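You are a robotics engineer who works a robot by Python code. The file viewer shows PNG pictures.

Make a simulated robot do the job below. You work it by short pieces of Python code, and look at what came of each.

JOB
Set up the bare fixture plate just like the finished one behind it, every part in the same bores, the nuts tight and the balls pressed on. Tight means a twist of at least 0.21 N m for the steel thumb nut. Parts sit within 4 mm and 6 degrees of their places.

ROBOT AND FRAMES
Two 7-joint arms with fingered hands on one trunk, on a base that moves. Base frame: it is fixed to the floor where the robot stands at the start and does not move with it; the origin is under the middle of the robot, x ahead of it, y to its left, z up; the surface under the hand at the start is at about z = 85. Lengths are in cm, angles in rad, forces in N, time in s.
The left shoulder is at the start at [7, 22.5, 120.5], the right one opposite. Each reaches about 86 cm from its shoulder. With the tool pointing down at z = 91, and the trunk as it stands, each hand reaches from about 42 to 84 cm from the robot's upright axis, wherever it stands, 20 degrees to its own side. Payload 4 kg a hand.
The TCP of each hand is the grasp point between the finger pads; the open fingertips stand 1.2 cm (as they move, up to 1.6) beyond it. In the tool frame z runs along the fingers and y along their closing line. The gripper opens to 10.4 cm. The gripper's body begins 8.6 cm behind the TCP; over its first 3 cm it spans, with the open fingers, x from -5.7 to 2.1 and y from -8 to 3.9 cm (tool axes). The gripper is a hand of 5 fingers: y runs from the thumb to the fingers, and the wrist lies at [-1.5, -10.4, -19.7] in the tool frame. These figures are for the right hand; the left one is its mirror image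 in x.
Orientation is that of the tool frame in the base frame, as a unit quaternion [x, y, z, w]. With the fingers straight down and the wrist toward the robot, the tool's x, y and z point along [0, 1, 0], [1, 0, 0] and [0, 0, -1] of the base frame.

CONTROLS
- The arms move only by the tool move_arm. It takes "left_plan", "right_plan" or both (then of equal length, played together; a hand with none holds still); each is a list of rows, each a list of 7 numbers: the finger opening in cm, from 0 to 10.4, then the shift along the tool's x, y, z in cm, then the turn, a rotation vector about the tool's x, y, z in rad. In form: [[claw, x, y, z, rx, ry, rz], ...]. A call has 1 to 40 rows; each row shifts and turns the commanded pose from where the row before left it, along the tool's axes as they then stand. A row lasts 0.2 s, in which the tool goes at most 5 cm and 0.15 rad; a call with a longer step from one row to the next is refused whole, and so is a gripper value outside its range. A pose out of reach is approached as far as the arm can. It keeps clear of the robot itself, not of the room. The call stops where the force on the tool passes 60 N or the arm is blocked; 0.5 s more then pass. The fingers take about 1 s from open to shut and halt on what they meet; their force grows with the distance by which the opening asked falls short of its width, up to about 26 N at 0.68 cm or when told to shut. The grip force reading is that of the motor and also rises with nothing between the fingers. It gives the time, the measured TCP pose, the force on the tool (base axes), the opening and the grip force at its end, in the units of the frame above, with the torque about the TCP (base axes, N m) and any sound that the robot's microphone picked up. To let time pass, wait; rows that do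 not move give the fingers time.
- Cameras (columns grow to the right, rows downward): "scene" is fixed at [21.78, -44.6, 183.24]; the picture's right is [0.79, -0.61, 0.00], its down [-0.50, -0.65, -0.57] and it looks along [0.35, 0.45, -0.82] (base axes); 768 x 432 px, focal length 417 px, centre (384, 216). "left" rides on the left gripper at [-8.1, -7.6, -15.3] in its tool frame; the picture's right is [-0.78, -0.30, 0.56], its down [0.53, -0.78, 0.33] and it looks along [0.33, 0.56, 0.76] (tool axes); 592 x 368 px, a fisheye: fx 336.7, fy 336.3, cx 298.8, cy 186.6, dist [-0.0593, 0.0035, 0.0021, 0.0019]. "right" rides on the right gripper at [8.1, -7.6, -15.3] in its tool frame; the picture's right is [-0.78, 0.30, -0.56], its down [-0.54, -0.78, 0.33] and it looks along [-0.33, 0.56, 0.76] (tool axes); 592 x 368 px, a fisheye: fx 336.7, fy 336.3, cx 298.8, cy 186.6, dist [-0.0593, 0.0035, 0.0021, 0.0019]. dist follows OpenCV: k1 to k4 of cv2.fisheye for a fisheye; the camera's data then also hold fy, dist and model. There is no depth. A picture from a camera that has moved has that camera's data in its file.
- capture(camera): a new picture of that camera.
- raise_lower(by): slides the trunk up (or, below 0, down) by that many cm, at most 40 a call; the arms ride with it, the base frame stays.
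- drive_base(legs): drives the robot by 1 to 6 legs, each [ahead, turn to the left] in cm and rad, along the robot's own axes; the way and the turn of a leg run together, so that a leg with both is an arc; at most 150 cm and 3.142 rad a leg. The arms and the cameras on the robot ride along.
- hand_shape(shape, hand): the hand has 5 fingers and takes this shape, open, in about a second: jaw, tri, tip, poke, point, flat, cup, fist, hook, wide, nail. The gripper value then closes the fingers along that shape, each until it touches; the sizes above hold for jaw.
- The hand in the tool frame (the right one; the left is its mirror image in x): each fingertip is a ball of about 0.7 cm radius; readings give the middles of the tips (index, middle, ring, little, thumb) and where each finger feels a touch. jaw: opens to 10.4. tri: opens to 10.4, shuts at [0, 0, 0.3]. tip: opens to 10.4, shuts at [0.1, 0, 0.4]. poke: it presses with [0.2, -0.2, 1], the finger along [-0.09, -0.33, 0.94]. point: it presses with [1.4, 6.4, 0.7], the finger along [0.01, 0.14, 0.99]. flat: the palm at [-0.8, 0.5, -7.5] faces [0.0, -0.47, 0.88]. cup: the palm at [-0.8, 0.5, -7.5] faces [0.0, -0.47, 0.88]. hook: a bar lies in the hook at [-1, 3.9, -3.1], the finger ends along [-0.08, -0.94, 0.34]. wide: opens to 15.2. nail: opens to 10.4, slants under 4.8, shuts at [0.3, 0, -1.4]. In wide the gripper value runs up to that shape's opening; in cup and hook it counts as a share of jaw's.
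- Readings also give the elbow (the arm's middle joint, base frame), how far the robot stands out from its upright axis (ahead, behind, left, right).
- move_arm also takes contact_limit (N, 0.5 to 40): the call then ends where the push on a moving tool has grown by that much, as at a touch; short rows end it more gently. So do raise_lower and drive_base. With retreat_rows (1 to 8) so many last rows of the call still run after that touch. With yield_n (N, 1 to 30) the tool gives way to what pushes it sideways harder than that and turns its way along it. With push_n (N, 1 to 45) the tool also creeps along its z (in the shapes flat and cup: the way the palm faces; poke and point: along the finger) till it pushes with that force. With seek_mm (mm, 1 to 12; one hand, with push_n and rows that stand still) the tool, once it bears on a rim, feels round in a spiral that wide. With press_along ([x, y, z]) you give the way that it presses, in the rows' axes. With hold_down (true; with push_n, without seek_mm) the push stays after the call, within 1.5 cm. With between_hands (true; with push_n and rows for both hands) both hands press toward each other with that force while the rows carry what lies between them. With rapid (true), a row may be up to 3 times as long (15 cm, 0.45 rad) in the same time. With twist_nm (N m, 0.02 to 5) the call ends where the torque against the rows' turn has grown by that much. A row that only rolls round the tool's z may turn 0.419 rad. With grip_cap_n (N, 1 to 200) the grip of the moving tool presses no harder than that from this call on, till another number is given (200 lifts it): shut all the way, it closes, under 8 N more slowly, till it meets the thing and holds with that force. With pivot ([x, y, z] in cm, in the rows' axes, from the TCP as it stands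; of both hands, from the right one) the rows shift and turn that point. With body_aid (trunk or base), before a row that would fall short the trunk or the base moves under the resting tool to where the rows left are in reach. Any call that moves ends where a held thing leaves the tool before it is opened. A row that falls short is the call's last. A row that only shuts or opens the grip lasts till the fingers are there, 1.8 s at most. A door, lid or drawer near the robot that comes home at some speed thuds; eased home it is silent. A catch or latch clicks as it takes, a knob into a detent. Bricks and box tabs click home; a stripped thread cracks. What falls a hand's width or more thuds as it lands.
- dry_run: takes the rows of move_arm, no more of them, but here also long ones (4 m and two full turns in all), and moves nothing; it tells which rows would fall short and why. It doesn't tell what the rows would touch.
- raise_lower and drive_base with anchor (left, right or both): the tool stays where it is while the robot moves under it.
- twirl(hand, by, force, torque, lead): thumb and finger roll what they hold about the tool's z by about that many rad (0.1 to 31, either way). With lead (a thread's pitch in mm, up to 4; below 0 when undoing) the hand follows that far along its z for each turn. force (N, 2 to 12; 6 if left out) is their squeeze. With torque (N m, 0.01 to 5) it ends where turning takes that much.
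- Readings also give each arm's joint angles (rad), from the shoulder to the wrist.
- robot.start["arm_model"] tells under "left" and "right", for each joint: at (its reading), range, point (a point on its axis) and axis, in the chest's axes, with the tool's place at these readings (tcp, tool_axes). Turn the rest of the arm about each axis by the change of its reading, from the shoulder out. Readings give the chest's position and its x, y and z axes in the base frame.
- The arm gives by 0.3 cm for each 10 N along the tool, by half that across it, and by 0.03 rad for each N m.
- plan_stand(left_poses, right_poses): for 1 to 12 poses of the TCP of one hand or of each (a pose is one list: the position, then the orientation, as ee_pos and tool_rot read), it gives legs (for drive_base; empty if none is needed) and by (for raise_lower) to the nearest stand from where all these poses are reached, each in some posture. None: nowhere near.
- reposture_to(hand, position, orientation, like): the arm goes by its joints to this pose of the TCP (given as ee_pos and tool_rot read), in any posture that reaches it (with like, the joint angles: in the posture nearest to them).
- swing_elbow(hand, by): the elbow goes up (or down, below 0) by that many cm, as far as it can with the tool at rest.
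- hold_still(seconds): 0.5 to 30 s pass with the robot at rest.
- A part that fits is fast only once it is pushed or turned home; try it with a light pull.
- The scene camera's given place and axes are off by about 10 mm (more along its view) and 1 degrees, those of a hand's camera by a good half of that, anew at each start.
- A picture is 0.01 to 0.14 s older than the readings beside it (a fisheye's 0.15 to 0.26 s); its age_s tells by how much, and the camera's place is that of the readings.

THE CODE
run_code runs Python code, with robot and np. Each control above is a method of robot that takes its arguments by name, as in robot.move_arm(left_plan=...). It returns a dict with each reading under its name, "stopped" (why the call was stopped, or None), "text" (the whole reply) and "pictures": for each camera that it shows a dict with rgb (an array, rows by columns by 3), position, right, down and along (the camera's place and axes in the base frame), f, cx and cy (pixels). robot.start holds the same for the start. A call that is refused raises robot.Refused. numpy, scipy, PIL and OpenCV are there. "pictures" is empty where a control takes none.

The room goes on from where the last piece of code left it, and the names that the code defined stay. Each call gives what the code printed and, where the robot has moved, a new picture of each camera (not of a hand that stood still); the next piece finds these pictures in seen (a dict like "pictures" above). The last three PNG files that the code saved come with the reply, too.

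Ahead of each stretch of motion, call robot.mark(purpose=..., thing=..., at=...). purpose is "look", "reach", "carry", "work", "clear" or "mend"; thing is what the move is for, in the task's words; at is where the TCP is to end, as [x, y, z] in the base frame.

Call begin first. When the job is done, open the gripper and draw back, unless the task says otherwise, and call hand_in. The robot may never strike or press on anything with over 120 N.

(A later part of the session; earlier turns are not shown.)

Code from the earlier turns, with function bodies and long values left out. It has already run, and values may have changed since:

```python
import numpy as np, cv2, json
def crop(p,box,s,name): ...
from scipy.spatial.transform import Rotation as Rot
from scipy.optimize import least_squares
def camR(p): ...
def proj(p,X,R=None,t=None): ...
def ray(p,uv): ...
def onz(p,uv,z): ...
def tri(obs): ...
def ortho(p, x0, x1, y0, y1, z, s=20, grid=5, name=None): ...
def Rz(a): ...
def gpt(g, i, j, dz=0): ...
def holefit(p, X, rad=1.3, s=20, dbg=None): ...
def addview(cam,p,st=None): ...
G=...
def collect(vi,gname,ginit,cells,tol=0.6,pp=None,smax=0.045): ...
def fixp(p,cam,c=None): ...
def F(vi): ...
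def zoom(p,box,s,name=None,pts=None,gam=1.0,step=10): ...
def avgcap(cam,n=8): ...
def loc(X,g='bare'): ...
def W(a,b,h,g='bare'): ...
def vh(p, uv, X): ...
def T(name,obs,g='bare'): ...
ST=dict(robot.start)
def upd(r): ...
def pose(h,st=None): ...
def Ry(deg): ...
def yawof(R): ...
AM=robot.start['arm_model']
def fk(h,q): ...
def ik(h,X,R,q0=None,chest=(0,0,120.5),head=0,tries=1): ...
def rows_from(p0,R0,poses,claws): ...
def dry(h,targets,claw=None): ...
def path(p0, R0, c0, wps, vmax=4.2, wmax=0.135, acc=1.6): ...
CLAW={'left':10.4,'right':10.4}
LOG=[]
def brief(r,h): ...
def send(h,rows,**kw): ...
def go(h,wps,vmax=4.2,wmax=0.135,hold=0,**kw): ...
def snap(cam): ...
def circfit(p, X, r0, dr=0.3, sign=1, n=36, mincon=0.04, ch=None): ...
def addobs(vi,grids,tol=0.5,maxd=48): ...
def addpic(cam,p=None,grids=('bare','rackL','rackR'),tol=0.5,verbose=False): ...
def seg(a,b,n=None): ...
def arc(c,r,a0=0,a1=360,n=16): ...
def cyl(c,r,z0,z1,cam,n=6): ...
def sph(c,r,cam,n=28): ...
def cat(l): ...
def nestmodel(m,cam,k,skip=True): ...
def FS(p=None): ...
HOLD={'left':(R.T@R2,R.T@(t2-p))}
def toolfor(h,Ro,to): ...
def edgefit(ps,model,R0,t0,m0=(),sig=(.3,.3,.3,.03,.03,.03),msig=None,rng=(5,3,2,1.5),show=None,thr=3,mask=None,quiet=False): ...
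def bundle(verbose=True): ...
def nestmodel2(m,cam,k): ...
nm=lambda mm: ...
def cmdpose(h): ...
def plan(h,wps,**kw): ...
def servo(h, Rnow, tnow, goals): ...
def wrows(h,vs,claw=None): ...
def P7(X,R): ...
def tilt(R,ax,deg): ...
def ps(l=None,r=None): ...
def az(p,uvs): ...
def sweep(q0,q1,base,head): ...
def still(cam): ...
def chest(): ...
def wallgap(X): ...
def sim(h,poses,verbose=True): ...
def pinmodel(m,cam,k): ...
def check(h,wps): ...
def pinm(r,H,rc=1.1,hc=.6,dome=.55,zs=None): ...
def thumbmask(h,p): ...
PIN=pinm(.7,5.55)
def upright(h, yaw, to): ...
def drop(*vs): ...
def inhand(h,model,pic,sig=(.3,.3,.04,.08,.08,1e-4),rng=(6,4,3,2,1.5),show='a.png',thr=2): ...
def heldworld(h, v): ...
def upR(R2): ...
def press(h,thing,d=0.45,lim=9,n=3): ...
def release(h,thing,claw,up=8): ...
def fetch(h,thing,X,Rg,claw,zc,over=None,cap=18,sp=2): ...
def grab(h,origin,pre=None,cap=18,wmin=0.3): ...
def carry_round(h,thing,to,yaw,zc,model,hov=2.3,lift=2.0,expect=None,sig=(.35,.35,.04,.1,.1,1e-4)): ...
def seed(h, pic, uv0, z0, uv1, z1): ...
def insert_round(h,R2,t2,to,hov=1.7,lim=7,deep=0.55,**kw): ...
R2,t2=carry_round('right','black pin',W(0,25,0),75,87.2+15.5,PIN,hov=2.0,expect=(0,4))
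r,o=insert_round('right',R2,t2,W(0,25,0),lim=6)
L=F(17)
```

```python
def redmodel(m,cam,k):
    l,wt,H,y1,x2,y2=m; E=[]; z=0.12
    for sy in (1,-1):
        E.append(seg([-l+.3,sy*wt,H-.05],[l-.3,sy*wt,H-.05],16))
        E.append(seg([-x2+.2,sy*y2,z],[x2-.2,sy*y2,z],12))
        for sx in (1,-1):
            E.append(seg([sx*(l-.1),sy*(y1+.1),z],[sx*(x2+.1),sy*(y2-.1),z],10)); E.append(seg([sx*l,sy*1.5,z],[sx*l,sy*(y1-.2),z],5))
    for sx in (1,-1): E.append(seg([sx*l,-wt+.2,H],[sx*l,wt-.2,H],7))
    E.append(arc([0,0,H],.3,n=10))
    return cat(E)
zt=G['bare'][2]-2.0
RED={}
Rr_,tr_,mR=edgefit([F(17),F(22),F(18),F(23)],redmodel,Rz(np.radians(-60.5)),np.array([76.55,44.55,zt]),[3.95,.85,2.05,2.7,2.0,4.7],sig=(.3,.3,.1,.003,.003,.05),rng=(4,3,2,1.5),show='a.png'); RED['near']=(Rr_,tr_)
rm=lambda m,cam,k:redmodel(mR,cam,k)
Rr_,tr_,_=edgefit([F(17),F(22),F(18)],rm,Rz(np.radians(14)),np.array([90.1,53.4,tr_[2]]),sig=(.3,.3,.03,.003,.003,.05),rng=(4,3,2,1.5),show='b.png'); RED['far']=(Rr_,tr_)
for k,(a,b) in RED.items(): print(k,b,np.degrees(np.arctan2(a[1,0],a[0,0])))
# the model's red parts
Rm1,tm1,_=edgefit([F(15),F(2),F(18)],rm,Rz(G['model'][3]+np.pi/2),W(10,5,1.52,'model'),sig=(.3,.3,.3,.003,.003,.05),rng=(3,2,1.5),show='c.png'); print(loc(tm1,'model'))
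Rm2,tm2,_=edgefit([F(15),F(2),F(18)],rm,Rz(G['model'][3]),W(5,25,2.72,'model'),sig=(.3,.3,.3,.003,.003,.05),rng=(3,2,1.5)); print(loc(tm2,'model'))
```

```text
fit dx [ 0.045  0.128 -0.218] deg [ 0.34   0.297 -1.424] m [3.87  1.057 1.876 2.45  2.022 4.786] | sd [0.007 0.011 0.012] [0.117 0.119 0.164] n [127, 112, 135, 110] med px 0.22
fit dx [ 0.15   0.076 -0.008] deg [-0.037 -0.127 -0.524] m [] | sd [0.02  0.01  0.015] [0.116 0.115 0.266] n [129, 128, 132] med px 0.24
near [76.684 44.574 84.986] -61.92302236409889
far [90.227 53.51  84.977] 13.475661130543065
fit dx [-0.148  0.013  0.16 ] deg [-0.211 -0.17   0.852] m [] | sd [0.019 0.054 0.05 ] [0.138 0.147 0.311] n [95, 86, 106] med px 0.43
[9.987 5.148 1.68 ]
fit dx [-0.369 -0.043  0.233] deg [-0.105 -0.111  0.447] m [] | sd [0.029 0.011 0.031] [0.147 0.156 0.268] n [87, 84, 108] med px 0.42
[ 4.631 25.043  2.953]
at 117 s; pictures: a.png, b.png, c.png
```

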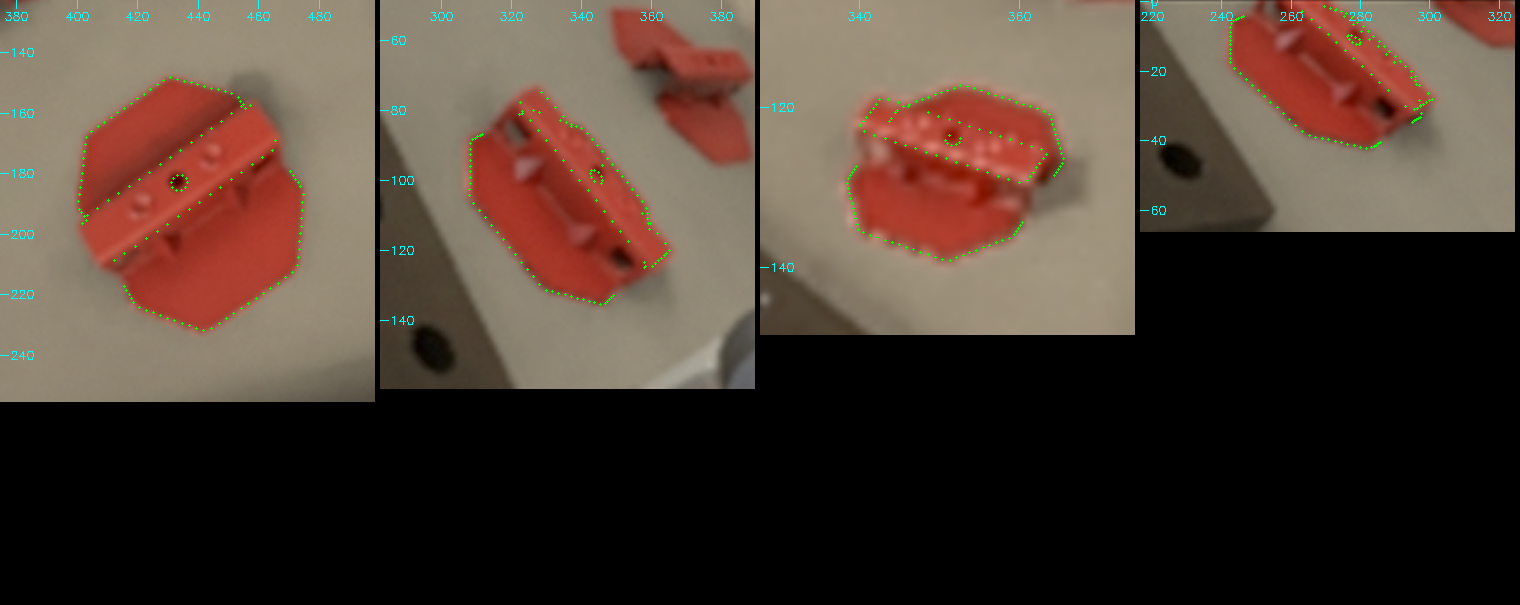

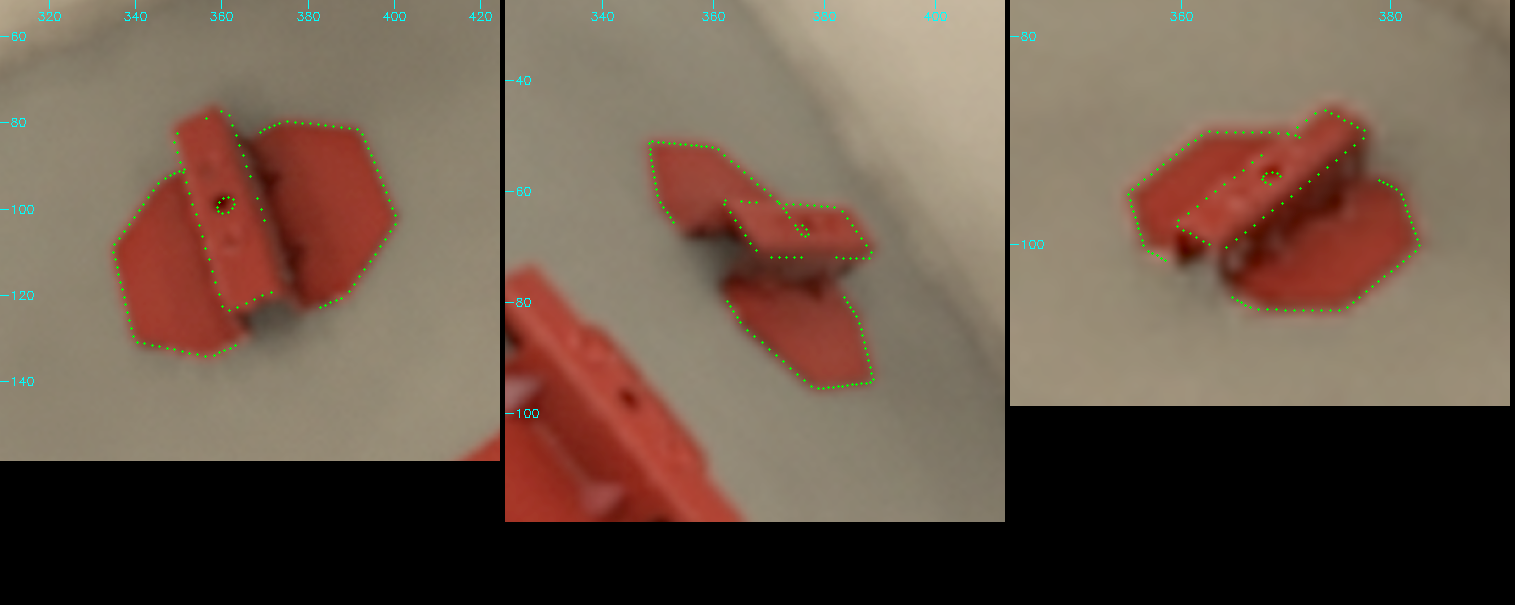

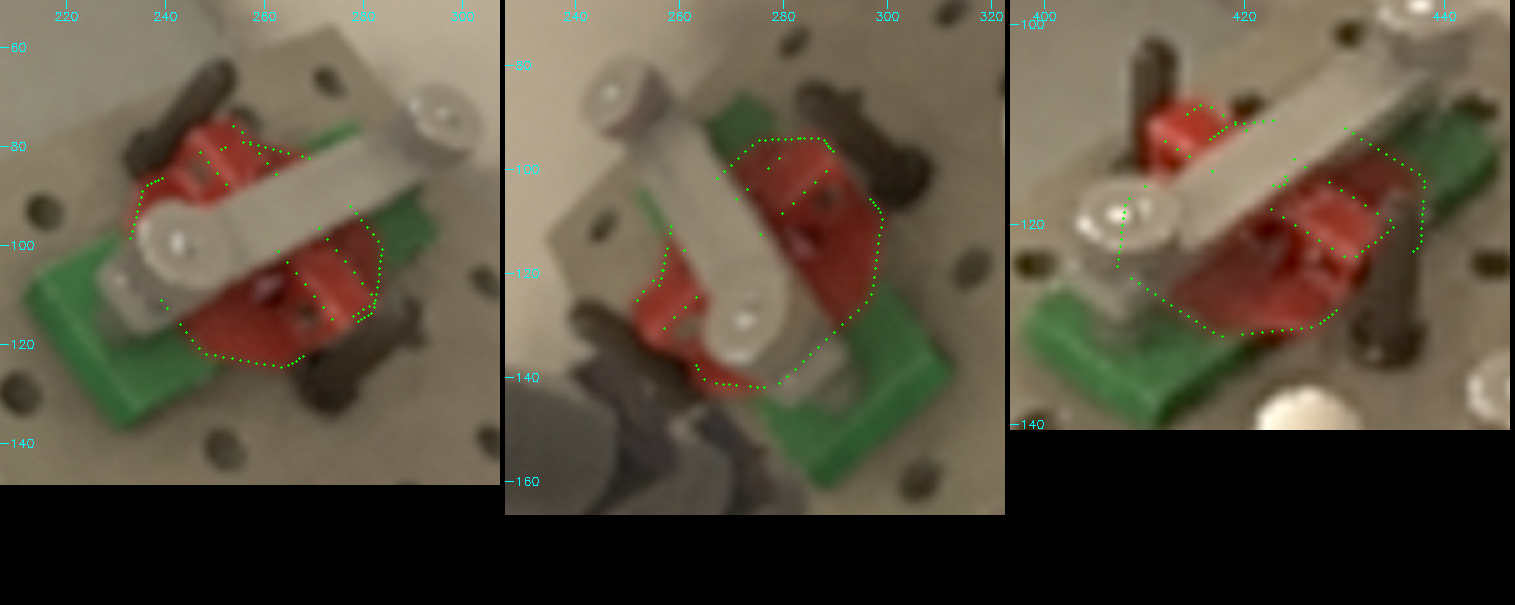

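```python
S=F(18)
def relray(uv,base,hd,yrel):
    d=Rz(hd).T@ray(S,uv)[0]; o=Rz(hd).T@(S['position']-np.r_[base,0]); return (o+d*(yrel-o[1])/d[1]).round(1)
for uv in [(222,348),(250,315),(183,290),(228,228)]: print(uv,relray(uv,[10.52,6.38],.522,-13),relray(uv,[10.52,6.38],.522,-15))
for uv in [(230,375),(215,325),(160,265)]: print(uv,relray(uv,[0,0],0,-8),relray(uv,[0,0],0,0))
zoom(seen['scene'],(0,80,400,432),3,'a.png',gam=.7,step=40)
Rf,tf=RED['far']; yf=np.degrees(np.arctan2(Rf[1,0],Rf[0,0]))
c,hd=chest()
for d in (9,11,13,15):
    for tl in (0,10,15):
        R=tilt(Ry(yf+90),1,-tl); e,q=ik('left',tf+[0,0,1.6],R,[1.1,.3,-.7,.6,.5,-1.3,2.0],chest=c+[d,0,0],head=hd); print(d,tl,round(e,2),q.round(2))
```

```text
(222, 348) [ -4.7 -13.  106.7] [ -5.3 -15.  110.9]
(250, 315) [  3.3 -13.  104. ] [  2.2 -15.  108.3]
(183, 290) [ -2.8 -13.  127.9] [ -3.4 -15.  130.9]
(228, 228) [  8.5 -13.  128.2] [  7.2 -15.  131.2]
(230, 375) [10.5 -8.  95.7] [ 8.   0.  76.1]
(215, 325) [ 14.9  -8.  117. ] [ 13.3   0.  102.2]
(160, 265) [ 15.   -8.  137.6] [ 13.4   0.  127.5]
9 0 2.56 [ 1.31  0.23 -0.91  0.12  0.29 -1.38  1.75]
9 10 0.38 [ 1.3   0.22 -0.9   0.12  0.26 -1.32  1.86]
9 15 0.0 [ 1.19  0.35 -0.91  0.47  0.26 -1.43  1.98]
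11 0 1.25 [ 1.31  0.23 -0.89  0.12  0.28 -1.42  1.74]
11 10 0.0 [ 1.17  0.39 -0.9   0.54  0.29 -1.53  1.92]
11 15 0.0 [ 1.1   0.46 -0.89  0.72  0.27 -1.54  2.01]
13 0 0.0 [ 1.28  0.27 -0.91  0.21  0.31 -1.51  1.75]
13 10 0.0 [ 1.09  0.48 -0.88  0.76  0.3  -1.63  1.96]
13 15 0.0 [ 1.03  0.53 -0.87  0.9   0.28 -1.62  2.04]
15 0 0.0 [ 1.15  0.44 -0.9   0.62  0.34 -1.69  1.82]
15 10 0.0 [ 1.03  0.56 -0.87  0.93  0.32 -1.7   1.99]
15 15 0.0 [ 0.97  0.6  -0.85  1.04  0.29 -1.67  2.07]
at 117 s; pictures: a.png
```

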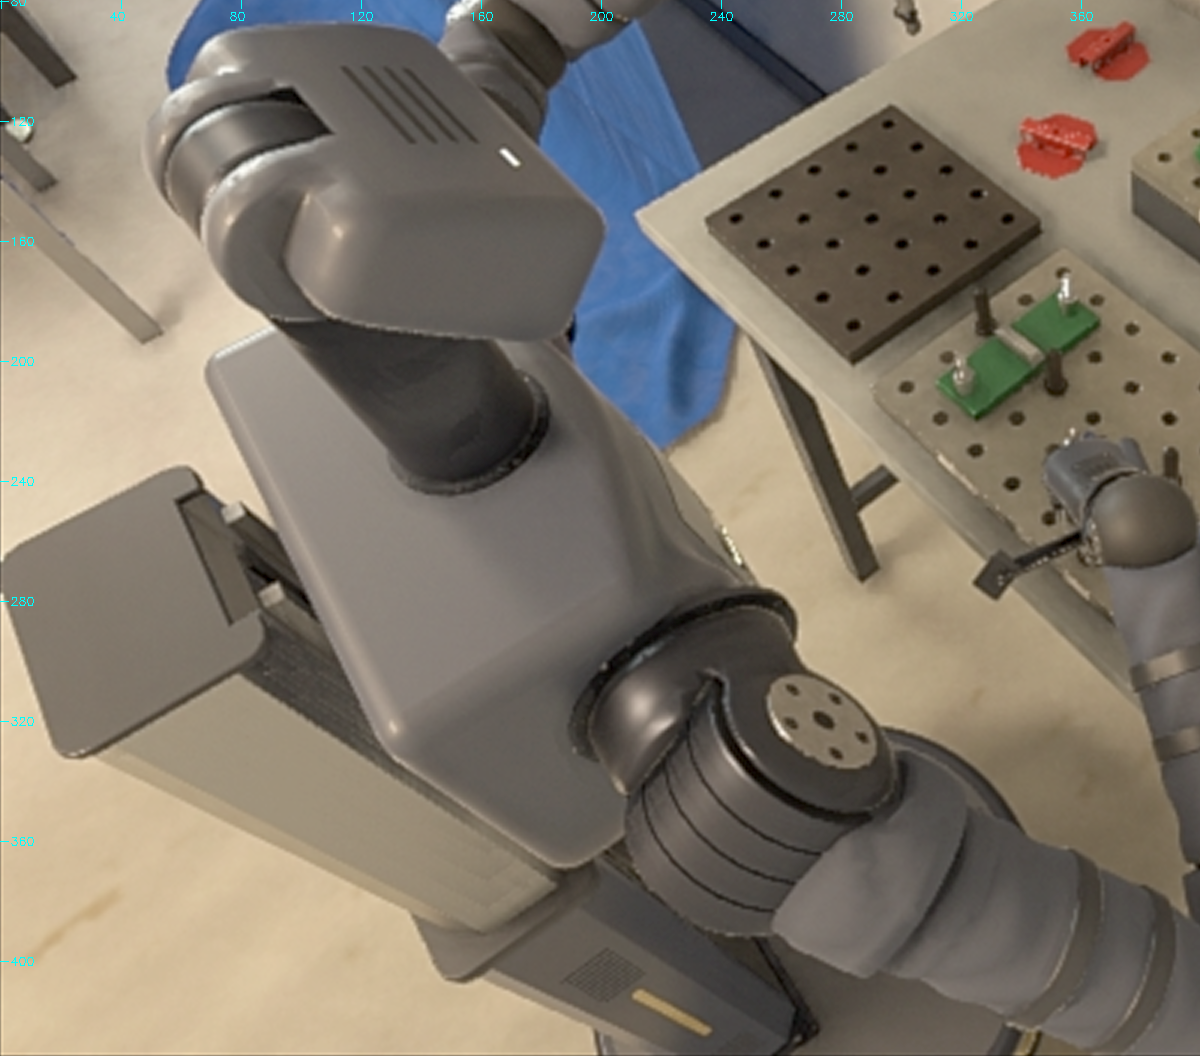

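```python
def go2(wl,wr,hold=0,**kw):
    a=plan('left',wl); b=plan('right',wr); n=max(len(a),len(b))+hold
    a+=[[a[-1][0],0,0,0,0,0,0]]*(n-len(a)); b+=[[b[-1][0],0,0,0,0,0,0]]*(n-len(b))
    r=upd(robot.move_arm(left_plan=a,right_plan=b,**kw)); CLAW['left']=a[-1][0]; CLAW['right']=b[-1][0]; LOG.append(r); brief(r,'left'); brief(r,'right'); return r
mR=np.array([3.9,0.98,2.02,2.5,2.02,4.79])
for k,y,X in (('near',-61.9,RED['near'][1]),('far',13.5,RED['far'][1])):
    a,b,_=edgefit([F(17),F(22),F(18)],rm,Rz(np.radians(y)),np.r_[X[:2],85.0],sig=(.3,.3,.02,.001,.001,.05),rng=(2,1.5)); RED[k]=(a,b); print(k,b,np.degrees(np.arctan2(a[1,0],a[0,0])))
Rn_,tn_=RED['near']; yn=np.degrees(np.arctan2(Rn_[1,0],Rn_[0,0]))+90
X=np.r_[tn_[:2],86.65]; robot.mark(purpose='reach',thing='red part',at=X.tolist())
r=upd(robot.hand_shape(shape='tri',hand='left')); CLAW['left']=min(ST['left_opening'],10.4); print(ST['left_opening'],ST['left_fingertips'])
pc,Rc=cmdpose('right'); Y0=np.degrees(G['bare'][3])
wl=[(X+[0,0,8],Ry(yn),4.4,4),(X+[0,0,2.0],Ry(yn),4.4,0,2.5)]
wr=[(pc+[0,0,10],Rc,3,5),(np.array([56,-24,102.]),Ry(Y0),3.6)]
if check('left',wl) and check('right',wr):
    r=go2(wl,wr,hold=1)
    pic=snap('left'); v=addpic('left',pic,grids=('rackL','bare'))
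    a,b,_=edgefit([fixp(pic,'left')],rm,Rn_,tn_,sig=(.3,.3,.05,.001,.001,.05),rng=(4,3,2,1.5),show='a.png'); p,R=pose('left'); print(R.T@(b-p))
```

```text
fit dx [-0.007 -0.006 -0.018] deg [ 0.047  0.024 -0.102] m [] | sd [0.008 0.009 0.012] [0.052 0.056 0.18 ] n [131, 118, 136] med px 0.30
near [76.675 44.577 84.982] -62.00208164747325
fit dx [ 0.017  0.01  -0.023] deg [-0.027 -0.014 -0.794] m [] | sd [0.018 0.01  0.013] [0.054 0.054 0.24 ] n [131, 135, 133] med px 0.27
far [90.241 53.523 84.977] 12.706400101367105
10.42 [[-0.99, 5.83, 0.29], [0.9, 5.92, 0.37], [2.47, -0.66, -5.33], [3.57, -0.89, -5.72], [-0.01, -5.88, 0.17]]
end q [ 0.92  0.74 -0.85  1.36  0.56 -1.27  0.92] elbow [ 37.4  51.  105.9] min wall gap elbow 105.6 wrist 92.0 err 0.00
9 rows: every row is in reach
end q [ 0.6   1.44 -0.49  2.32  1.14 -1.24  0.75] elbow [ 24.  -48.4 117. ] min wall gap elbow 9.0 wrist 27.5 err 0.00
14 rows: every row is in reach
at 118 s; pictures: scene, left
```

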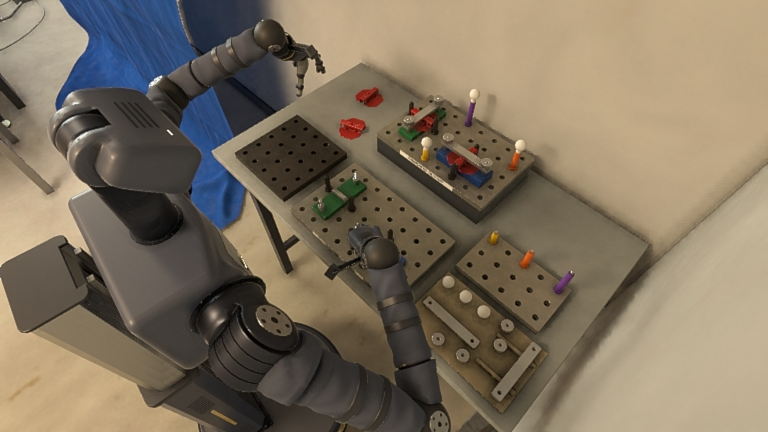

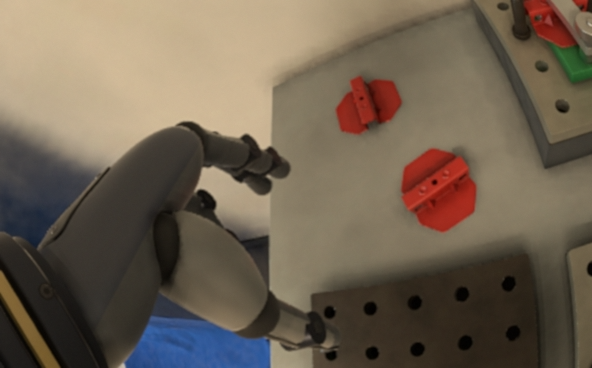

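```python
def simq(h,q,poses,c=None,hd=None):
    sv=dict(ST); ST[h+'_joint angles']=list(q)
    if c is not None: ST['chest position']=list(c)
    o=sim(h,poses,False); ST.update(sv); return o
def swingq(h,q,dz):
    q=np.array(q,float); p0,R0,pts=fk(h,q); z0=pts[3][2]; rg=np.array(AM[h]['range'])
    for t in np.linspace(0,1,8)[1:]:
        def f(x): p,Q,pt=fk(h,x); return np.r_[p-p0,20*Rot.from_matrix(Q@R0.T).as_rotvec(),0.3*(pt[3][2]-z0-dz*t)]
        q=least_squares(f,np.clip(q,rg[:,0]+.011,rg[:,1]-.011),bounds=(rg[:,0]+.01,rg[:,1]-.01)).x
    return q
def tour(h,q,p,R,legs):
    for n,wp in legs:
        ps=path(p,R,3,wp)[0]; o=simq(h,q,ps); q=o[-1][0]; p,R=ps[-1]; rg=np.array(AM[h]['range'])
        mg=min(np.min(np.minimum(x[0]-rg[:,0],rg[:,1]-x[0])) for x in o)
        print('%-8s'%n,q.round(2),'elbow',o[-1][1].round(0),'gap %.1f wrist %.1f margin %.2f err %.2f'%(min(wallgap(x[1]) for x in o),min(wallgap(x[2]) for x in o),mg,max(x[3] for x in o)))
    return q
def hop(X,y,z=100): return [(np.r_[X[:2],z],Ry(y),3),(X,Ry(y),3),(np.r_[X[:2],z],Ry(y),3,0)]
pc,Rc=cmdpose('right'); o=sim('right',path(pc,Rc,3,[(pc+[0,0,10],Rc,3)])[0]); q=o[-1][0]
legs=[('park',[(np.array([56,-24,102.]),Ry(Y0),3)]),('strapA',hop(W(4.6,50.7,-1),Y0)),('blue',hop(W(5,25,5),Y0)),('strapB',hop(W(6,68.5,0),Y0-90)),('green',hop(W(10,5,4),Y0-90,102)),('nut0',hop(W(-.9,51.5,-.5),15)),('nGn',hop(W(3.4,5,6),55)),('nut3',hop(W(13.2,61,-.5),5)),('nBr',hop(W(5,31.6,7),35)),('purple',hop(W(10,20,7,'rackR'),0,104)),('tP',hop(W(20,15,7),40,106)),('ball',hop(W(11.5,55,1),15,106))]
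for dz in (-6,-10):
    print(dz); q2=swingq('right',q,dz); print(q2.round(2)); tour('right',q2,pc+[0,0,10],Rc,legs)
```

```text
end q [ 0.89  0.78 -0.78  2.36  1.33 -1.38  0.04] elbow [ 39.1 -37.6 105.9] min wall gap elbow 17.3 wrist 43.0 err 0.00
-6
[ 0.7   0.59 -0.54  2.36  1.25 -1.63 -0.03]
park     [ 0.3   1.03  0.02  2.32  1.01 -1.62  0.54] elbow [ 26. -44. 105.] gap 13.0 wrist 27.5 margin 0.09 err 0.00
strapA   [ 0.22  1.02  0.04  2.28  0.97 -1.56  0.5 ] elbow [ 25. -44. 104.] gap 13.1 wrist 26.5 margin 0.21 err 0.00
blue     [ 0.85  0.4  -0.87  2.35  0.52 -2.01  1.07] elbow [ 43. -27. 101.] gap 13.5 wrist 27.8 margin 0.00 err 1.50
strapB   [ 0.84  1.19 -0.68  1.83  0.72 -2.01  1.74] elbow [ 31. -46. 113.] gap 10.7 wrist 20.7 margin 0.00 err 1.88
green    [ 1.78 -0.4  -1.8   0.97  1.71 -2.01  2.82] elbow [ 47.  -0. 126.] gap 10.9 wrist 22.0 margin 0.00 err 6.48
nut0     [ 2.2   1.76 -2.16  2.39  1.23 -1.09  0.49] elbow [ 17. -49. 117.] gap 8.9 wrist 24.4 margin 0.00 err 0.46
nGn      [ 1.93  0.14 -1.9   2.02  1.13 -0.83  1.22] elbow [ 50. -18. 131.] gap 8.9 wrist 25.4 margin 0.00 err 0.00
nut3     [ 2.21  1.34 -2.33  1.8   1.39 -0.81  0.48] elbow [ 28. -47. 125.] gap 9.5 wrist 16.7 margin 0.16 err 0.00
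nBr      [ 2.12  0.93 -2.22  2.35  1.09 -0.79  1.04] elbow [ 38. -41. 130.] gap 9.5 wrist 17.6 margin 0.16 err 0.00
purple   [ 1.92  0.82 -2.17  1.    1.87 -0.79  0.15] elbow [ 42. -38. 127.] gap 12.7 wrist 14.1 margin 0.19 err 0.00
tP       [ 2.1   0.26 -2.09  1.63  1.63 -0.68  0.75] elbow [ 47. -22. 136.] gap 16.4 wrist 15.2 margin 0.33 err 0.00
ball     [ 2.51  1.29 -2.49  1.93  1.56 -0.88  0.38] elbow [ 27. -47. 128.] gap 9.8 wrist 20.9 margin 0.00 err 0.04
-10
[ 0.59  0.41 -0.39  2.36  1.16 -1.83 -0.11]
park     [ 0.34  0.73  0.15  2.32  0.85 -1.89  0.35] elbow [ 29. -38.  98.] gap 18.8 wrist 27.5 margin 0.09 err 0.00
strapA   [ 0.27  0.72  0.17  2.28  0.82 -1.82  0.29] elbow [ 28. -38.  97.] gap 19.0 wrist 26.5 margin 0.16 err 0.00
blue     [ 0.79  0.35 -0.81  2.35  0.45 -2.01  0.99] elbow [ 42. -25.  99.] gap 19.5 wrist 27.8 margin 0.00 err 2.65
strapB   [ 0.84  1.19 -0.68  1.83  0.71 -2.01  1.74] elbow [ 31. -46. 112.] gap 10.8 wrist 20.7 margin 0.00 err 2.52
green    [ 1.78 -0.4  -1.8   0.97  1.71 -2.01  2.82] elbow [ 47.  -0. 126.] gap 11.0 wrist 22.0 margin 0.00 err 6.50
nut0     [ 2.2   1.76 -2.16  2.39  1.23 -1.09  0.49] elbow [ 17. -49. 117.] gap 8.9 wrist 24.4 margin 0.00 err 0.46
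nGn      [ 1.93  0.14 -1.9   2.02  1.13 -0.83  1.22] elbow [ 50. -18. 131.] gap 8.9 wrist 25.4 margin 0.00 err 0.00
nut3     [ 2.21  1.34 -2.33  1.8   1.39 -0.81  0.48] elbow [ 28. -47. 125.] gap 9.5 wrist 16.7 margin 0.16 err 0.00
nBr      [ 2.12  0.93 -2.22  2.35  1.09 -0.79  1.04] elbow [ 38. -41. 130.] gap 9.5 wrist 17.6 margin 0.16 err 0.00
purple   [ 1.92  0.82 -2.17  1.    1.87 -0.79  0.15] elbow [ 42. -38. 127.] gap 12.7 wrist 14.1 margin 0.19 err 0.00
tP       [ 2.1   0.26 -2.09  1.63  1.63 -0.68  0.75] elbow [ 47. -22. 136.] gap 16.4 wrist 15.2 margin 0.33 err 0.00
ball     [ 2.51  1.29 -2.49  1.93  1.56 -0.88  0.38] elbow [ 27. -47. 128.] gap 9.8 wrist 20.9 margin 0.00 err 0.04
at 118 s; pictures: scene
```

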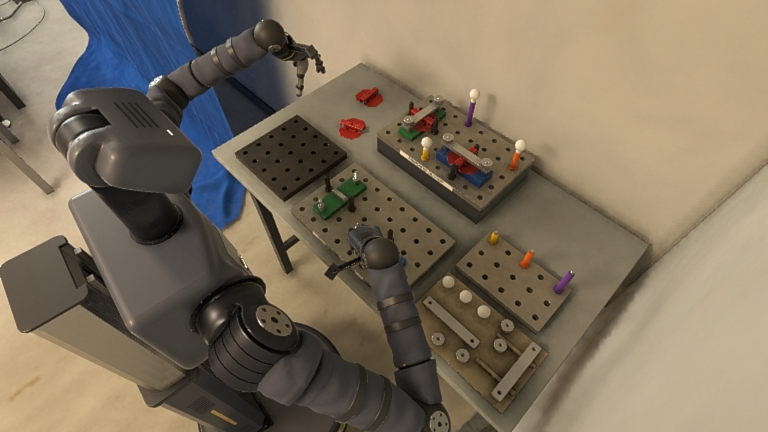

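```python
wr=[(pc+[0,0,10],Rc,3)]
r=go2(wl,wr,hold=1); picL=snap('left')
robot.mark(purpose='clear',thing='black pin',at=[56,-24,102])
r=upd(robot.swing_elbow(hand='right',by=-7)); brief(r,'right'); print(ST['right_elbow'],ST['right_joint angles'])
wr=[(np.array([56.5,-24,102.]),Ry(Y0),3.6)]
if check('right',wr): r=go('right',wr,hold=1); print(ST['right_elbow'],ST['stands out'])
pic=snap('left'); 
a,b,_=edgefit([fixp(pic,'left')],rm,Rn_,tn_,sig=(.3,.3,.05,.001,.001,.05),rng=(4,3,2,1.5),show='a.png'); p,R=pose('left'); print(R.T@(b-p))
```

```text
left t120.3 pos [76.67 44.54 88.59] loc [ 33.4  -15.57   1.39] yaw 27.74 tilt [-0.22 -0.14] F [0.2, -1.0, -0.6] M [-0.01, -0.01, -0.01] open 4.13 gf 0.0  left joints allow a turn about the tool's z of: [1.571, -1.396] | right joints allow a turn about the tool's z of: [0.524, -3.491]
right t120.3 pos [ 48.54  -0.1  101.51] loc [-0.27 25.05 14.31] yaw 75.11 tilt [3.02 1.91] F [0.5, -0.6, -0.7] M [0.01, -0.02, -0.04] open 3.17 gf 0.1  left joints allow a turn about the tool's z of: [1.571, -1.396] | right joints allow a turn about the tool's z of: [0.524, -3.491]
right t121.3 pos [ 48.54  -0.06 101.52] loc [-0.27 25.01 14.32] yaw 75.22 tilt [2.94 2.16] F [-0.4, -0.1, 0.1] M [-0.01, 0.02, 0.0] open 3.17 gf 0.0  
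[38.1, -32.05, 99.04] [0.667, 0.55, -0.499, 2.36, 1.227, -1.677, -0.051]
end q [ 0.32  0.94  0.04  2.3   0.96 -1.7   0.48] elbow [ 27.5 -42.3 102.5] min wall gap elbow 14.6 wrist 27.5 err 0.00
11 rows: every row is in reach
right t124.0 pos [ 56.63 -23.82 101.98] loc [ 4.68 49.61 14.78] yaw 7.22 tilt [0. 0.] F [0.0, 0.0, -0.2] M [0.01, 0.02, -0.01] open 3.65 gf 0.1  right joints allow a turn about the tool's z of: [2.094, -3.665]
[27.86, -42.13, 102.2] [72.8, 27.0, 51.5, 57.1]
fit dx [0.187 0.058 0.103] deg [-0.015 -0.009  0.092] m [] | sd [0.009 0.008 0.017] [0.054 0.055 0.149] n [112] med px 0.31
[-0.12   0.115  3.504]
at 124 s; pictures: scene, right, left, a.png
```

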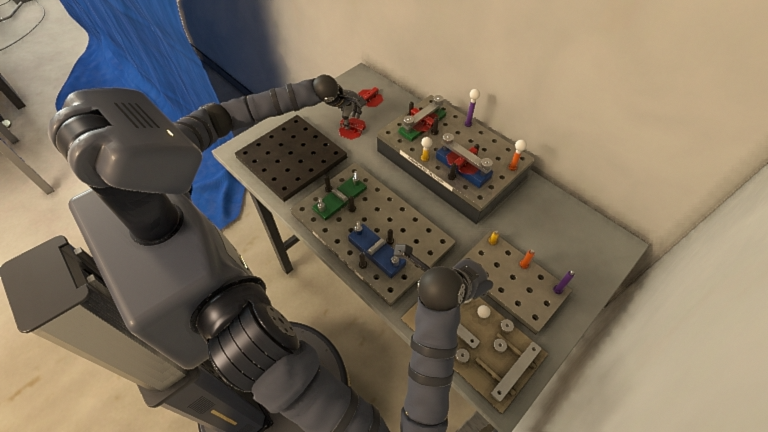

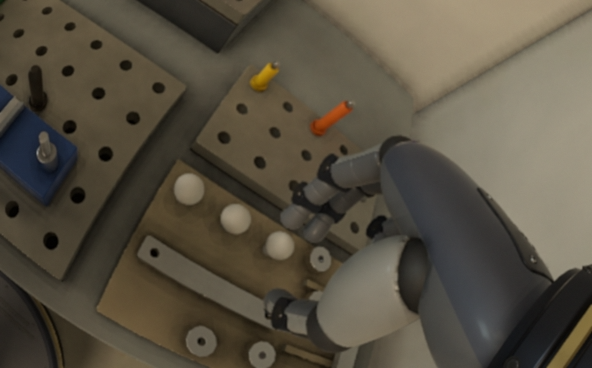

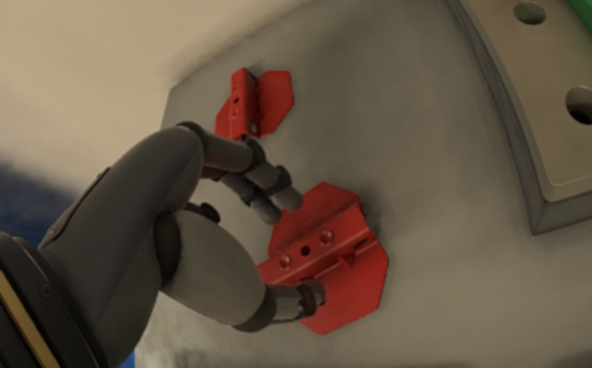

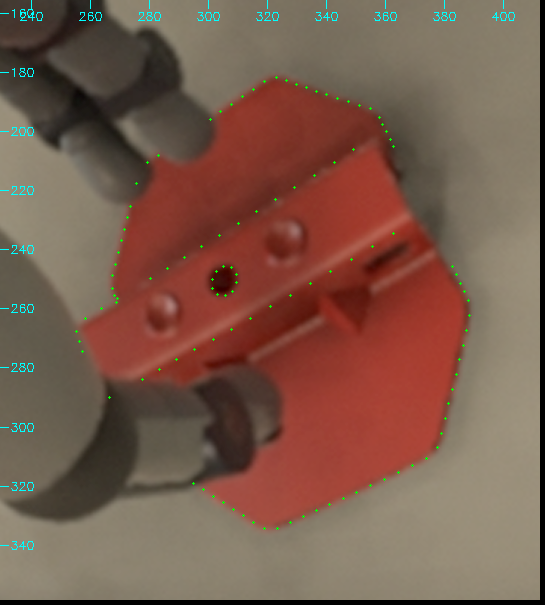

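```python
vT=addpic('right',snap('right'))
robot.mark(purpose='reach',thing='red part',at=X.tolist())
r=send('left',[[4.2,-0.04,0.06,0.6,0,0,0],[4.0,-0.04,0.05,0.8,0,0,0],[3.8,0,0,0.5,0,0,0],[0,0,0,0,0,0,0],[0,0,0,0,0,0,0]],grip_cap_n=11)
p,R=pose('left'); HOLD['left']=(R.T@a,R.T@(b-p)); print(HOLD['left'][1],ST['left_fingertips'])
pic=snap('left'); inhand('left',rm,pic,sig=(.3,.3,.1,.03,.03,.05),rng=(4,3,2,1.5),show='b.png',thr=3)
robot.mark(purpose='carry',thing='red part',at=W(5,25,4.4).tolist())
Rt=Rz(G['bare'][3]+np.pi); pT,RT=toolfor('left',Rt,W(5,25,6.3)); print(yawof(RT))
pc,Rc=cmdpose('left')
wp=[(pc+[0,0,1.5],Rc,0,0,1.0),(np.r_[pc[:2],98.8],Rc,0,5),(np.r_[pT[:2],98.8],RT,0,3),(pT,RT,0,0,2)]
if ST['left_opening']>1 and check('left',wp):
    r=go('left',wp,hold=1)
    pic=snap('left'); v=addpic('left',pic); inhand('left',rm,pic,sig=(.3,.3,.15,.06,.06,.06),rng=(6,4,3,2,1.5),thr=3); R2,t2=heldworld('left',v)
    print(np.degrees(Rot.from_matrix(Rt.T@R2).as_rotvec()))
```

```text
view 27 {'bare': 16, 'rackL': 0, 'rackR': 8}
d [-0.029  0.017  0.009 -0.    -0.001 -0.006]
left t126.4 pos [76.81 44.65 86.69] loc [ 33.56 -15.67  -0.51] yaw 27.74 tilt [-0.22 -0.14] F [-0.3, -0.1, 0.2] M [-0.01, 0.0, 0.04] open 1.65 gf 10.9  left_touch: [[-0.81, 0.81, 0.38], [0.89, 0.78, 0.38], -, -, [0.04, -1.16, 0.3]] | left joints allow a turn about the tool's z of: [1.571, -1.396]
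[-0.188 -0.087  1.605] [[-0.8, 1.29, 0.37], [0.84, 1.29, 0.39], [2.51, -0.72, -5.66], [3.58, -0.79, -6.18], [0.06, -1.77, 0.28]]
fit dx [-0.031 -0.268  0.14 ] deg [-0.387 -0.443 -0.109] m [] | sd [0.01  0.008 0.017] [0.144 0.191 0.142] n [102] med px 0.34
  in tool [-0.159 -0.356  1.466] axis deg [0.409 0.097]
-82.79678664197418
end q [ 1.01  0.32 -1.1   1.86  1.2  -1.31 -0.14] elbow [ 44.4  38.4 104. ] min wall gap elbow 92.1 wrist 63.8 err 0.00
23 rows: every row is in reach
left t131.5 pos [53.95  0.23 95.04] loc [ 5.14 25.42  7.84] yaw -82.66 tilt [ 0.13 -0.22] F [-0.2, 1.4, -1.1] M [0.0, -0.02, -0.01] open 1.51 gf 10.7  left_touch: [[-0.89, 0.77, 0.37], [0.84, 0.97, 0.42], -, -, [-0.03, -1.12, 0.29]] | left joints allow a turn about the tool's z of: [2.967, -2.793]
view 28 {'bare': 5, 'rackL': 0, 'rackR': 0}
d [-0.053  0.091  0.032 -0.002 -0.001  0.001]
fit dx [ 0.02   0.168 -0.126] deg [-0.29   1.526 -2.141] m [] | sd [0.011 0.011 0.019] [0.153 0.169 0.148] n [101] med px 0.34
  in tool [-0.179 -0.189  1.592] axis deg [-1.121  0.365]
  held at [ 5.111 25.179  6.223] lean deg [-1.321  0.216]  shift by view [ 0.126  0.087 -0.022]
[-0.238  1.318 -1.954]
at 132 s; pictures: scene, left, b.png, a.png
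```

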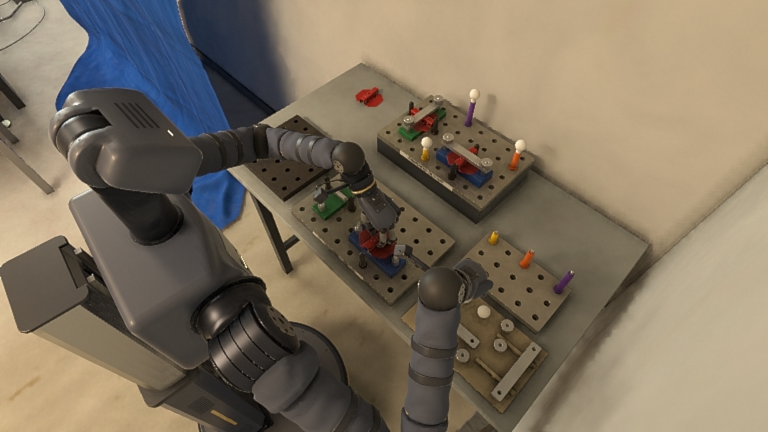

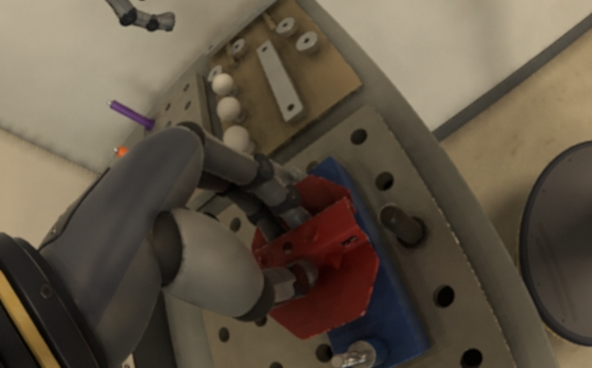

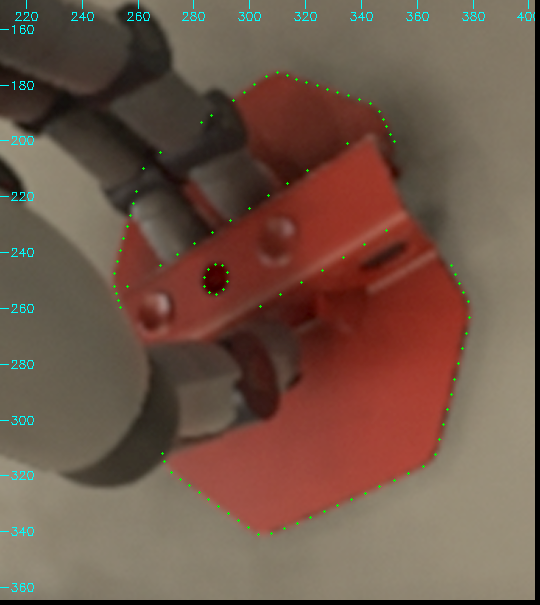

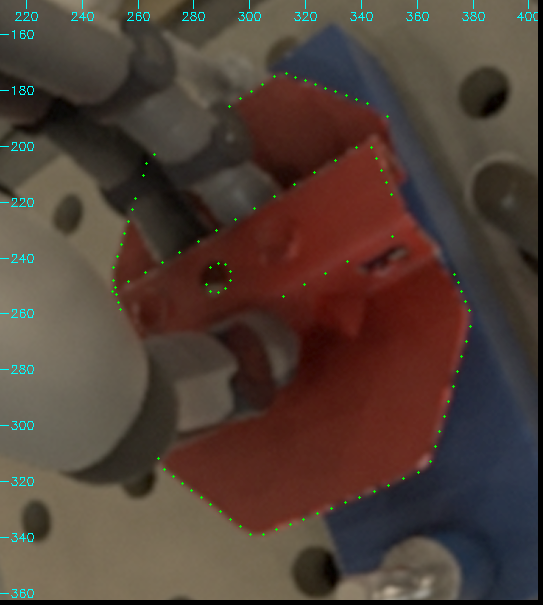

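```python
r=go('left',servo('left',R2,t2,[(Rt,W(5,25,5.8),0,0.5),(Rt,W(5,25,2.3),0,0.45)]),contact_limit=4)
p,R=pose('left'); print(loc(p+R@HOLD['left'][1]))
pic=snap('left'); v=addpic('left',pic); inhand('left',rm,pic,sig=(.2,.2,.15,.04,.04,.04),rng=(4,3,2,1.5),thr=3); R2,t2=heldworld('left',v)
print(np.degrees(Rot.from_matrix(Rt.T@R2).as_rotvec()))
```

```text
left t134.3 pos [53.77  0.37 91.76] loc [ 4.99 25.27  4.56] yaw -80.71 tilt [-0.87 -0.65] F [-0.5, -0.3, -0.8] M [-0.01, -0.01, -0.01] open 1.56 gf 11.1 STOPPED: stopped in row 11 (left hand): the force on the tool changed by as much as was asked; the commanded pose now lies on the row's line, as far along as the tool got left_touch: [[-0.89, 0.79, 0.4], [0.78, 0.82, 0.37], -, -, [0.02, -1.14, 0.3]] | left joints allow a turn about the tool's z of: [2.967, -1.571] | stopped in row 11 (left hand): the force on the tool changed by as much as was asked; the commanded pose now lies on the row's line, as far along as the tool got
[ 4.779 25.101  2.968]
view 29 {'bare': 4, 'rackL': 0, 'rackR': 0}
d [-0.055 -0.025  0.057  0.    -0.002 -0.   ]
fit dx [-0.131 -0.179  0.002] deg [0.657 0.148 0.386] m [] | sd [0.011 0.01  0.019] [0.155 0.212 0.145] n [95] med px 0.37
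  in tool [-0.042 -0.363  1.586] axis deg [-1.249 -0.296]
  held at [ 4.982 25.018  2.985] lean deg [-0.377 -0.851]  shift by view [ 0.081 -0.072  0.013]
[0.853 0.374 0.351]
at 134 s; pictures: scene, left, a.png
```

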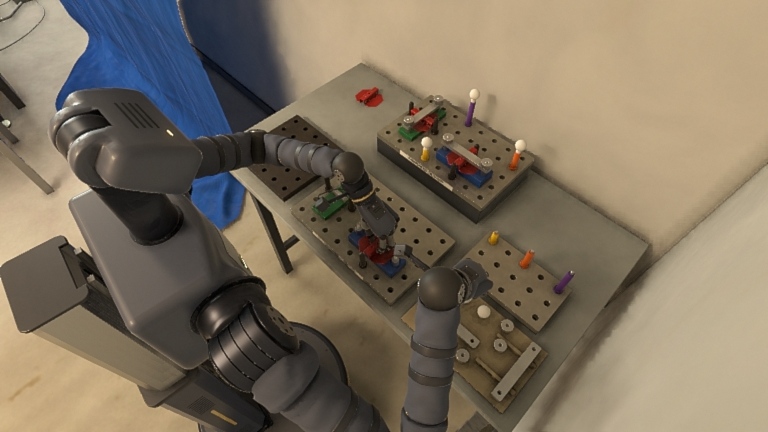

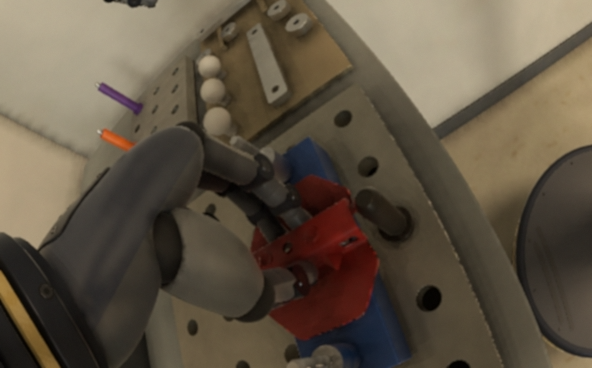

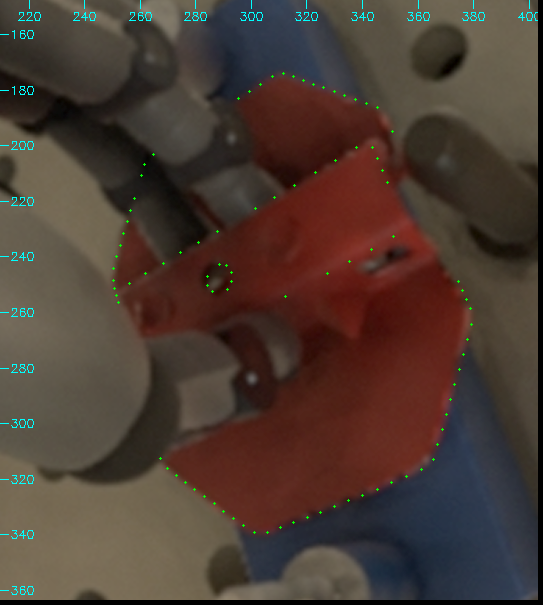

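```python
release('left','red part',3.8)
Rf,tf=RED['far']; yf=np.degrees(np.arctan2(Rf[1,0],Rf[0,0])); RF=tilt(Ry(yf+90),1,-13); print(RF[:,2])
XF=np.r_[tf[:2],85+1.27]-RF@np.array([0,0,0.36])
robot.mark(purpose='reach',thing='red part',at=XF.tolist())
D=11.5; hd=ST['robot x, y, heading'][2]; step=D*np.array([np.cos(hd),np.sin(hd),0])
pc,Rc=cmdpose('left')
mid=Ry(20)
wp=[(np.r_[pc[:2],100],Rc,3.8,4),(np.array([62,32,101.]),mid,4,10),(XF-step+[0,0,8],RF,4.4)]
if check('left',wp):
    r=go('left',wp); print(ST['left_elbow'])
    if not r['stopped']:
        r=upd(robot.drive_base(legs=[[D,0]])); brief(r,'left'); brief(r,'right'); print(ST['robot x, y, heading'],ST['right_elbow'],wallgap(ST['right_elbow']))
```

```text
left t135.8 pos [53.77  0.36 91.76] loc [ 4.99 25.29  4.56] yaw -80.71 tilt [-0.88 -0.53] F [0.4, 0.0, 0.7] M [-0.04, -0.02, 0.02] open 3.82 gf 0.0  left joints allow a turn about the tool's z of: [2.967, -1.571]
[ 0.219  0.049 -0.974]
end q [ 1.16  0.49 -0.78  0.86  0.22 -1.74  1.88] elbow [ 44.5  44.2 109.5] min wall gap elbow 92.3 wrist 64.1 err 0.00
29 rows: every row is in reach
left t141.9 pos [78.6  53.05 94.53] loc [ 36.41 -23.75   7.33] yaw 102.48 tilt [12.3   2.72] F [-0.5, 0.6, -0.3] M [0.01, 0.0, 0.0] open 4.34 gf 0.2  left joints allow a turn about the tool's z of: [2.793, -0.349]
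[44.25, 44.2, 109.25]
left t143.8 pos [89.82 53.36 94.61] loc [ 47.58 -22.61   7.41] yaw 102.47 tilt [12.42  2.73] F [0.2, -0.3, -0.2] M [0.02, 0.05, -0.01] open 4.34 gf 0.0  
right t143.8 pos [ 67.71 -23.61 101.99] loc [15.72 50.86 14.79] yaw 7.38 tilt [0.08 0.09] F [-0.5, -0.3, -0.6] M [-0.04, -0.01, -0.01] open 3.65 gf 0.0  
[21.84, 7.09, 0.031] [38.9, -41.63, 102.32] 13.77882
at 144 s; pictures: scene, right, left
```

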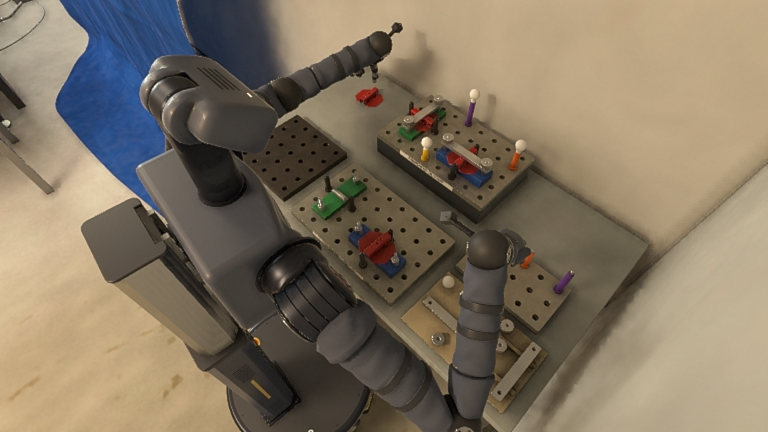

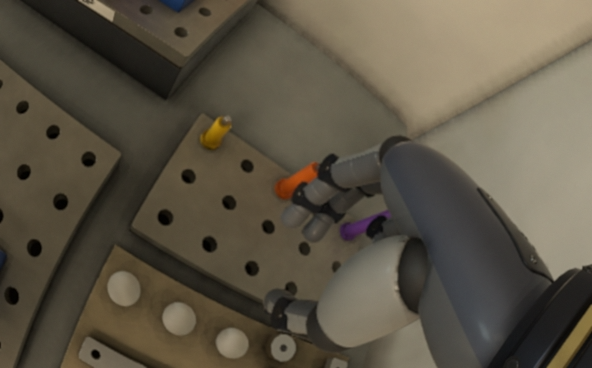

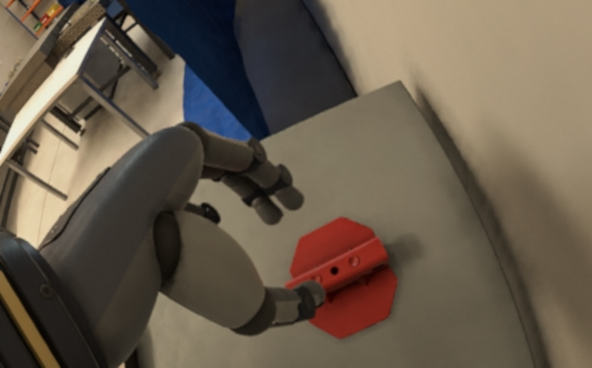

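```python
pic=still('left')
a,b,_=edgefit([fixp(pic,'left')],rm,Rf,tf,sig=(.4,.4,.05,.001,.001,.05),rng=(6,4,3,2,1.5),show='a.png',mask=thumbmask('left',fixp(pic,'left'))); print(b,np.degrees(np.arctan2(a[1,0],a[0,0])))
yf=np.degrees(np.arctan2(a[1,0],a[0,0])); RF=tilt(Ry(yf+90),1,-13)
XF=np.r_[b[:2],85+1.3]-RF@np.array([0,0,0.36])
check('left',[(XF+[0,0,3],RF,4.2,2),(XF,RF,4.0,0,1.2)])
```

```text
fit dx [-0.067  0.058  0.275] deg [0.025 0.003 1.639] m [] | sd [0.008 0.011 0.027] [0.055 0.056 0.164] n [115] med px 0.26
[90.163 53.565 85.252] 14.344996757022024
end q [ 1.09  0.41 -0.77  0.67  0.17 -1.57  1.95] elbow [ 55.9  42.1 107.2] min wall gap elbow 94.5 wrist 90.3 err 0.00
6 rows: every row is in reach
at 144 s; pictures: scene, a.png
```

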